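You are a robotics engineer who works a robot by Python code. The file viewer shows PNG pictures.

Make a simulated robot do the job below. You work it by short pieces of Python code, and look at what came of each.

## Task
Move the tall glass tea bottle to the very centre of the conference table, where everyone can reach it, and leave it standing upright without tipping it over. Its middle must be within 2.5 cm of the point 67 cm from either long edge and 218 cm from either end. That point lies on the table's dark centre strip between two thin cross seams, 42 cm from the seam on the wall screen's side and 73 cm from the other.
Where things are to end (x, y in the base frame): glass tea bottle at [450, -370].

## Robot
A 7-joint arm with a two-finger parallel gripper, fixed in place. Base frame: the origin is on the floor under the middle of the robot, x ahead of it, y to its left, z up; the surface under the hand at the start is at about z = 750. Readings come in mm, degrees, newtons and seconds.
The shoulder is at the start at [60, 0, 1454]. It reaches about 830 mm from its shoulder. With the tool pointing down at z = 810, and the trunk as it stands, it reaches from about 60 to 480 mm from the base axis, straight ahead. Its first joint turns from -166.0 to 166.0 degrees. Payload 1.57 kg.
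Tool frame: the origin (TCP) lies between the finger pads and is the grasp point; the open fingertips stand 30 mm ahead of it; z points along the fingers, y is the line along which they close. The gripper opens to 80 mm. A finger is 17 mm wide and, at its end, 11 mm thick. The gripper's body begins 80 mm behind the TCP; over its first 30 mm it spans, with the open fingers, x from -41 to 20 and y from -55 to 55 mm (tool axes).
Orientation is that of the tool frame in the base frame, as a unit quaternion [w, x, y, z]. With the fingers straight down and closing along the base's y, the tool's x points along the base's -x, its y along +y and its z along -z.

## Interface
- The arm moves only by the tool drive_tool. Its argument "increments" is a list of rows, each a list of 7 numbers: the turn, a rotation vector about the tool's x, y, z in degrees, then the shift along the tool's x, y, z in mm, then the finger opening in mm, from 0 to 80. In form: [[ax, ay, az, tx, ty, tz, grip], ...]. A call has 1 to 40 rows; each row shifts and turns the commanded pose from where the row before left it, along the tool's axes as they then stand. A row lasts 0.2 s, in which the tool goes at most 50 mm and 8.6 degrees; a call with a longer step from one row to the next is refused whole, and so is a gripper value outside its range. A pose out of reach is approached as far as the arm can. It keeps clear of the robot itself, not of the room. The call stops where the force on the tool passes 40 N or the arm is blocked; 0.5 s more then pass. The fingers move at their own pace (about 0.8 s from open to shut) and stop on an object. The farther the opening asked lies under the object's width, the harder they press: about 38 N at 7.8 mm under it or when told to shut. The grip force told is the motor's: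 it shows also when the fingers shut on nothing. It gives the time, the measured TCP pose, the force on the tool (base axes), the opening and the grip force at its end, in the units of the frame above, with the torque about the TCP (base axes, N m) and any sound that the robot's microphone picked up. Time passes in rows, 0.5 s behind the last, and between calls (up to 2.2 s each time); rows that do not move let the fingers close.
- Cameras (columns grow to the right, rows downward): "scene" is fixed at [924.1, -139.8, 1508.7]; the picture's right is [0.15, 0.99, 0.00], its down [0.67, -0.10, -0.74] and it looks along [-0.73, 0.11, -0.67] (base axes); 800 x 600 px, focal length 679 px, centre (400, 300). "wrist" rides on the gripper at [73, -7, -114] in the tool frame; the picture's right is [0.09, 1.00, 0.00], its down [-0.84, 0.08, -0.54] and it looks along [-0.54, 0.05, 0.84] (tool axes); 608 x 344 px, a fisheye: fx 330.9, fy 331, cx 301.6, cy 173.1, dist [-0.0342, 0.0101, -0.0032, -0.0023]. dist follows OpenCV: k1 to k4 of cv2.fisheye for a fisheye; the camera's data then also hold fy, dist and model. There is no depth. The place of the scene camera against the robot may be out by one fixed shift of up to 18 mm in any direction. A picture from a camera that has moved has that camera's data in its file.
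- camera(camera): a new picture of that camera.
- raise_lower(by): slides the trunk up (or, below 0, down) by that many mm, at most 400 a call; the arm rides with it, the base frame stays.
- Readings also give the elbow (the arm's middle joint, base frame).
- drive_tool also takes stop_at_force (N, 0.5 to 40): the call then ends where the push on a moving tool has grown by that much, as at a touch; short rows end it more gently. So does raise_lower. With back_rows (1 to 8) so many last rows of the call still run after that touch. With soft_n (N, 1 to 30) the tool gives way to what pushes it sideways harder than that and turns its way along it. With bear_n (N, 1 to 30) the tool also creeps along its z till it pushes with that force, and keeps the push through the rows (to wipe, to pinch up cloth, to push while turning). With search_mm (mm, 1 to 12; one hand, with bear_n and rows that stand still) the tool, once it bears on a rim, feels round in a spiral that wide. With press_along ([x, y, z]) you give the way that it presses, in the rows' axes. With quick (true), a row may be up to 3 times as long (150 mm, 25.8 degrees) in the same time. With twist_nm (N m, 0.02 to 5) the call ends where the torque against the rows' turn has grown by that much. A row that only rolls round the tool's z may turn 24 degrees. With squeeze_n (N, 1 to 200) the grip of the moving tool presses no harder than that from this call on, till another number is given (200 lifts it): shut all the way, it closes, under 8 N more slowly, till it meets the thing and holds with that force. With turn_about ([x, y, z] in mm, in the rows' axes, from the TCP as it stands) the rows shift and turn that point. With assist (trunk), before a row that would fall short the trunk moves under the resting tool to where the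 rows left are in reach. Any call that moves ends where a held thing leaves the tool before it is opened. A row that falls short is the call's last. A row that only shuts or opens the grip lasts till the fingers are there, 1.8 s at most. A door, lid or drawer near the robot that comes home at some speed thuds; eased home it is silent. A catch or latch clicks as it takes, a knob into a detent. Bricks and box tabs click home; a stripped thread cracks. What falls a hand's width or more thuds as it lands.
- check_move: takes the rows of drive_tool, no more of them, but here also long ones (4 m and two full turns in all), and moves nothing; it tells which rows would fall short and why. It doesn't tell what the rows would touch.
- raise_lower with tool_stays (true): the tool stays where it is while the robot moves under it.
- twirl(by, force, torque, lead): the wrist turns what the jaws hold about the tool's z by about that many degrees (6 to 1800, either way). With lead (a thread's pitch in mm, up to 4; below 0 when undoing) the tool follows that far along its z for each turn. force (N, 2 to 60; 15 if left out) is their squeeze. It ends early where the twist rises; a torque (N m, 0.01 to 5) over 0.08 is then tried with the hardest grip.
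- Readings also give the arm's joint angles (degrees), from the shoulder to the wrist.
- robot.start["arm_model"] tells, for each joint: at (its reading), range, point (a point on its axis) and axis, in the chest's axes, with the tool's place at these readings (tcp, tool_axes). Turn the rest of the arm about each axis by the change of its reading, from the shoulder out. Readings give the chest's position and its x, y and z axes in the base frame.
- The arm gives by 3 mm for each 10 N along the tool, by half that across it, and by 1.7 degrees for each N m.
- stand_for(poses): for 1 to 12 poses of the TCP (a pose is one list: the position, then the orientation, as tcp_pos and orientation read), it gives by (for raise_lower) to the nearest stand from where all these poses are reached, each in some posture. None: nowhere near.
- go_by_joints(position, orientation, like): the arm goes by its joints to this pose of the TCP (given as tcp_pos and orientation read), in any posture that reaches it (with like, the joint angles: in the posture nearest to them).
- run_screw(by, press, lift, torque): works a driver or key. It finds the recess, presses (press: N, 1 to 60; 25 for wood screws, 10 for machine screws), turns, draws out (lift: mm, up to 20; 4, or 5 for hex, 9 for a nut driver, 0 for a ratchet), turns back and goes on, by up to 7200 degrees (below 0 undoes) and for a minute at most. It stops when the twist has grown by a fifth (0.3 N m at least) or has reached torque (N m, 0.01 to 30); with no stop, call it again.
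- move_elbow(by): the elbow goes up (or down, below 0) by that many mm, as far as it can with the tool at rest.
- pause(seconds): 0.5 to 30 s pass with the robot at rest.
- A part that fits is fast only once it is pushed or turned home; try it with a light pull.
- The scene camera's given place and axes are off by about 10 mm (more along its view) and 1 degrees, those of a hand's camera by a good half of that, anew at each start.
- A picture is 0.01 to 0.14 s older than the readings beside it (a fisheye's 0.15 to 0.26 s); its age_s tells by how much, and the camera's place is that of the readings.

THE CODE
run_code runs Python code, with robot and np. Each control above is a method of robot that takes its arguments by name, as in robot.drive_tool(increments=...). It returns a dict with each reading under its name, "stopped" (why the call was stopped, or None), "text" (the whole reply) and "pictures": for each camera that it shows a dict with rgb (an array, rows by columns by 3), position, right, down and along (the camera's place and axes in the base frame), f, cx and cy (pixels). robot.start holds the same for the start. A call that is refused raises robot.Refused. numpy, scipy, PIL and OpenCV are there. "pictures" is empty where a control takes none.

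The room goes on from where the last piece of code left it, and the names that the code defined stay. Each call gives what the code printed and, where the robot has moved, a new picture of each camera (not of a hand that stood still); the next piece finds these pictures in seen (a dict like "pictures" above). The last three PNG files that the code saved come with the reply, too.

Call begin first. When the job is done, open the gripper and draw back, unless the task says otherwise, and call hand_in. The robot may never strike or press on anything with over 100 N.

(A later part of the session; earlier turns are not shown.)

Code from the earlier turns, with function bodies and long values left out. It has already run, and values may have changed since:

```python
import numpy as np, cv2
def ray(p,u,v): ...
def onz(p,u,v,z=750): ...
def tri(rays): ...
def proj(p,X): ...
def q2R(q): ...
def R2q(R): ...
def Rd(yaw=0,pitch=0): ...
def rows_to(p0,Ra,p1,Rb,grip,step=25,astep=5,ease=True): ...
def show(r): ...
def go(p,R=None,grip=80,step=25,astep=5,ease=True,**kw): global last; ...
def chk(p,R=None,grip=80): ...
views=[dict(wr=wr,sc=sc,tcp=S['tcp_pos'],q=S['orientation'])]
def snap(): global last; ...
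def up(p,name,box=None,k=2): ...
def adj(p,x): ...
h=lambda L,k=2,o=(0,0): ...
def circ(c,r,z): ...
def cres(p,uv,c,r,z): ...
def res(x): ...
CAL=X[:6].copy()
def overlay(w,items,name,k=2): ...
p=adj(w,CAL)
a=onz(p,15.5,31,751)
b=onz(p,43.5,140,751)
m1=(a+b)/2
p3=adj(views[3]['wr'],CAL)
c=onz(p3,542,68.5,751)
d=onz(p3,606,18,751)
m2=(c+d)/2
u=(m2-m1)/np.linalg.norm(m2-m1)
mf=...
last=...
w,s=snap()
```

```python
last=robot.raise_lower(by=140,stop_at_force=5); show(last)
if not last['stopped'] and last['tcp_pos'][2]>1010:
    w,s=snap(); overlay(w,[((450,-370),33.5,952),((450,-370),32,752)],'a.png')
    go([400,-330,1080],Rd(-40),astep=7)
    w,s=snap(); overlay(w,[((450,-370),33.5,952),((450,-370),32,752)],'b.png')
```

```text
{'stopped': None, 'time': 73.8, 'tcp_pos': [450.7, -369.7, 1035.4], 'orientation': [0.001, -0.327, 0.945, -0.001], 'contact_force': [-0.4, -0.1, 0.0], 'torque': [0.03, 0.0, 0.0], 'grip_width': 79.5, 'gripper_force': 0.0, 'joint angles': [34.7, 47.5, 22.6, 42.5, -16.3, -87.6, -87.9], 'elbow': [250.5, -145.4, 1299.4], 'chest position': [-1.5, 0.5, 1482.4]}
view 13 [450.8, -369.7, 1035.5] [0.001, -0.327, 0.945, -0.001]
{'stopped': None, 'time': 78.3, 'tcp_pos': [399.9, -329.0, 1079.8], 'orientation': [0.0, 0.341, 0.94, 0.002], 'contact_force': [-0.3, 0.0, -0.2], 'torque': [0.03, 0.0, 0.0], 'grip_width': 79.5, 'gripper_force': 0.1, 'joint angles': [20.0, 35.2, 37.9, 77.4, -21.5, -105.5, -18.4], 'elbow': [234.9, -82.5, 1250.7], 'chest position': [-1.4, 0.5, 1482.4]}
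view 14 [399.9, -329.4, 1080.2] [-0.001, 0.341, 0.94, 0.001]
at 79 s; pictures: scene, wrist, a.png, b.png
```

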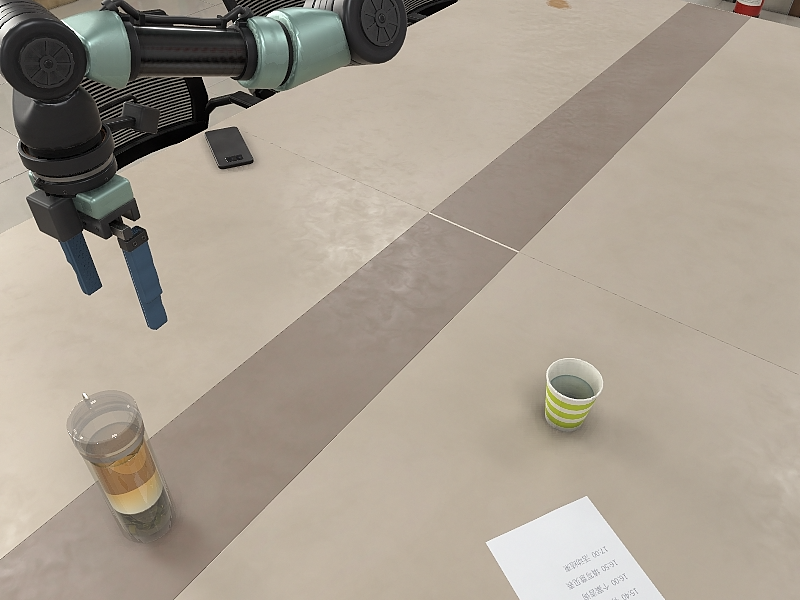

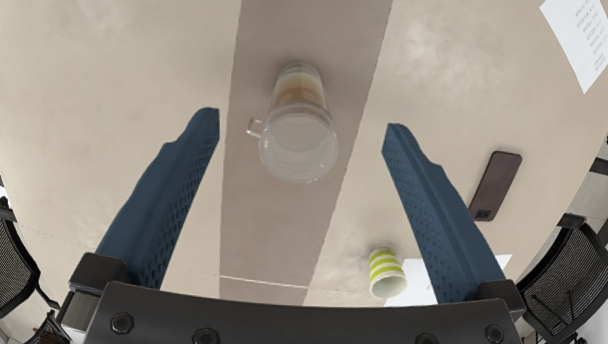

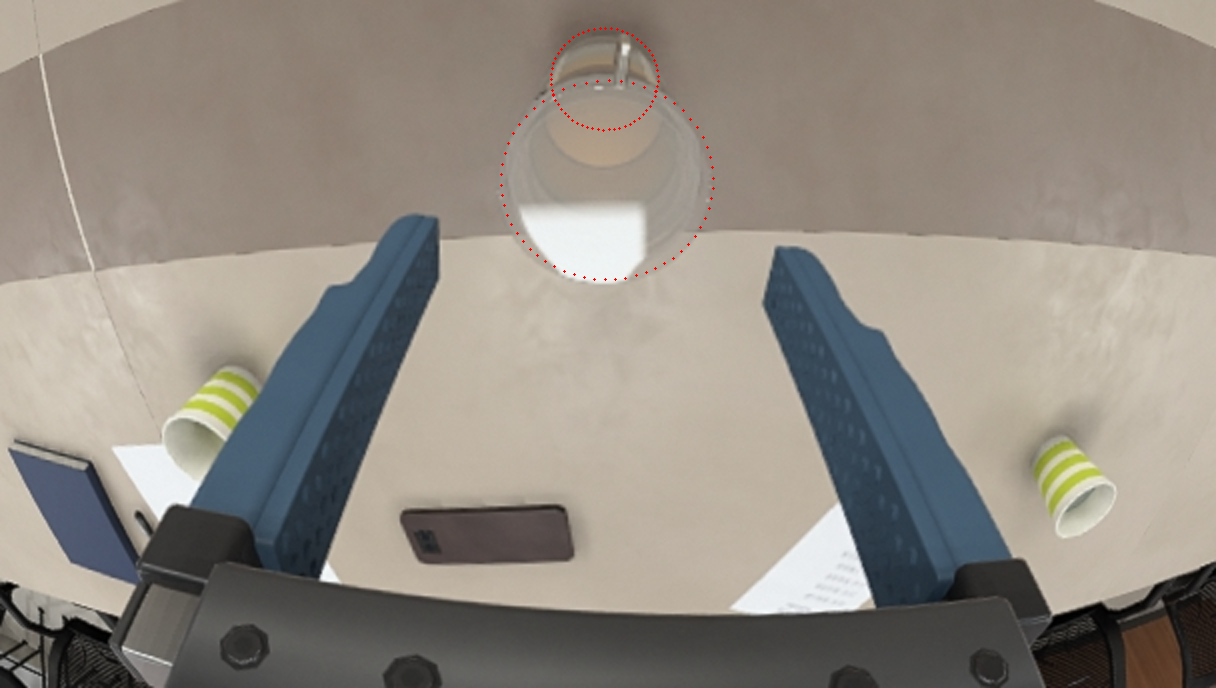

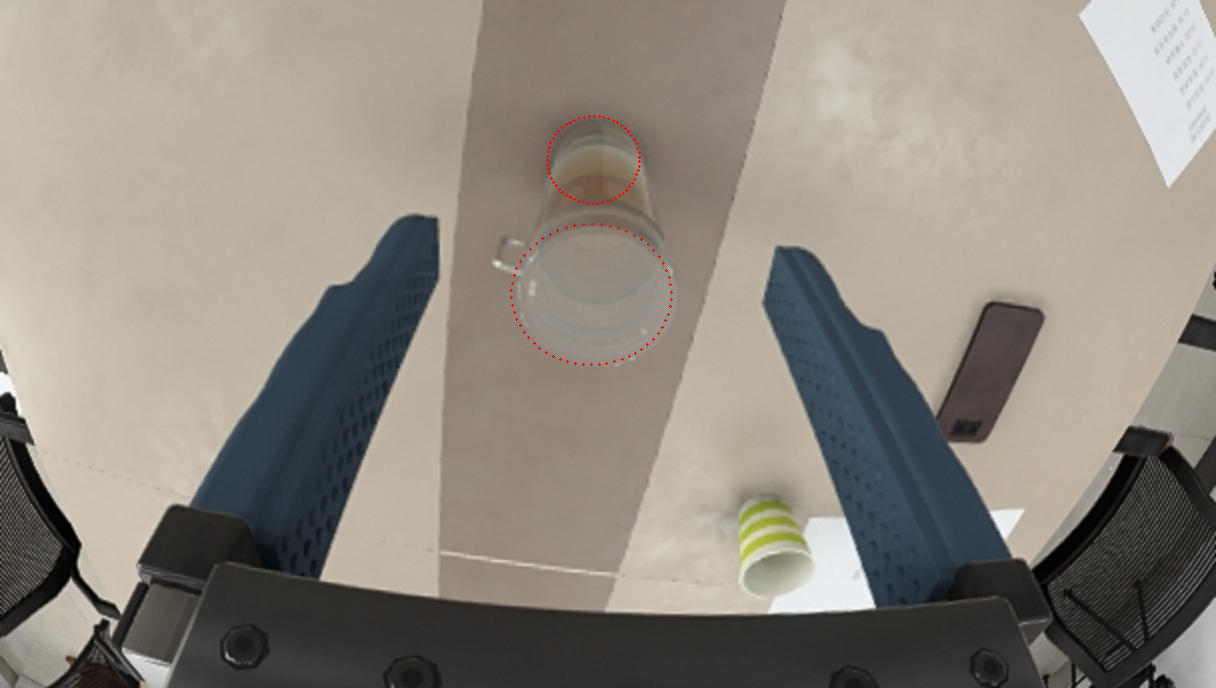

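```python
p=adj(w,CAL)
a=onz(p,220.5,276,751);b=onz(p,308,287.5,751);m=(a+b)/2
B=onz(p,299.3,147.5,952); print('bottle',B,'seam mid',m,'distance',np.linalg.norm((B-m)[:2]),'other seam',np.linalg.norm((B-m2)[:2]))
for e in (((241.5,0),(220.5,276)),((393,0),(308,287.5))):
    e0,e1=[onz(p,*uv,751)[:2] for uv in e]; t=(e1-e0)/np.linalg.norm(e1-e0); v=B[:2]-e0; print('to strip edge',t[0]*v[1]-t[1]*v[0])
go([440,-150,1090],Rd(-20))
last=robot.pause(seconds=2); show(last)
```

```text
bottle [ 450.39 -366.63  952.  ] seam mid [ 762.67 -675.57  751.  ] distance 439.28058939621684 other seam 732.1824855009379
to strip edge 93.51270314733551
to strip edge -101.04425197985924
{'stopped': None, 'time': 81.7, 'tcp_pos': [438.5, -149.9, 1091.0], 'orientation': [0.001, 0.176, 0.984, -0.001], 'contact_force': [0.0, -0.3, 1.0], 'torque': [-0.01, 0.01, 0.03], 'grip_width': 79.5, 'gripper_force': 0.0, 'joint angles': [-5.4, 21.7, 33.8, 97.6, -13.2, -115.1, -11.8], 'elbow': [197.4, -1.8, 1215.3], 'chest position': [-0.2, 0.3, 1484.6]}
{'stopped': None, 'time': 83.7, 'tcp_pos': [438.5, -150.4, 1090.9], 'orientation': [0.001, 0.176, 0.984, -0.001], 'contact_force': [-0.3, -0.5, -0.3], 'torque': [0.01, -0.02, -0.03], 'grip_width': 79.5, 'gripper_force': 0.1, 'joint angles': [-5.3, 21.7, 33.8, 97.5, -13.2, -115.1, -11.9], 'elbow': [197.4, -1.8, 1215.3], 'chest position': [-0.2, 0.3, 1484.6]}
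at 84 s; pictures: scene, wrist
```

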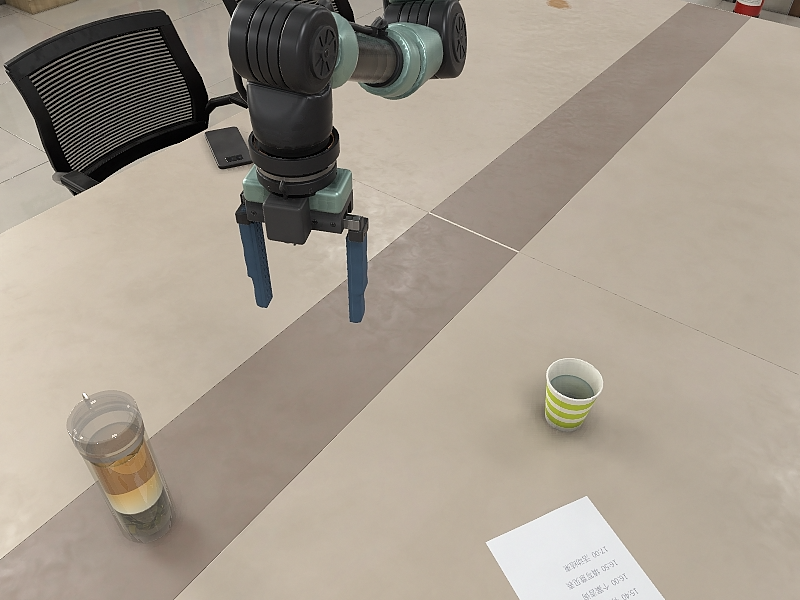

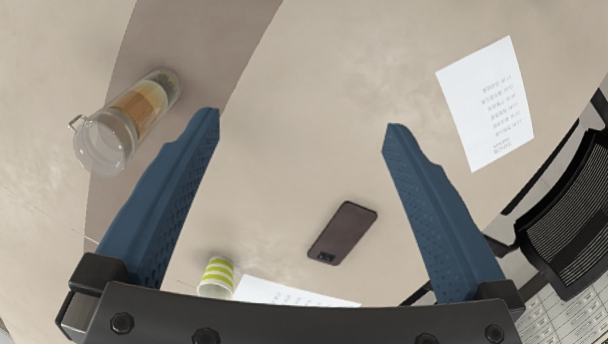

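Request:
hand_in()

```text
Handed in.
```

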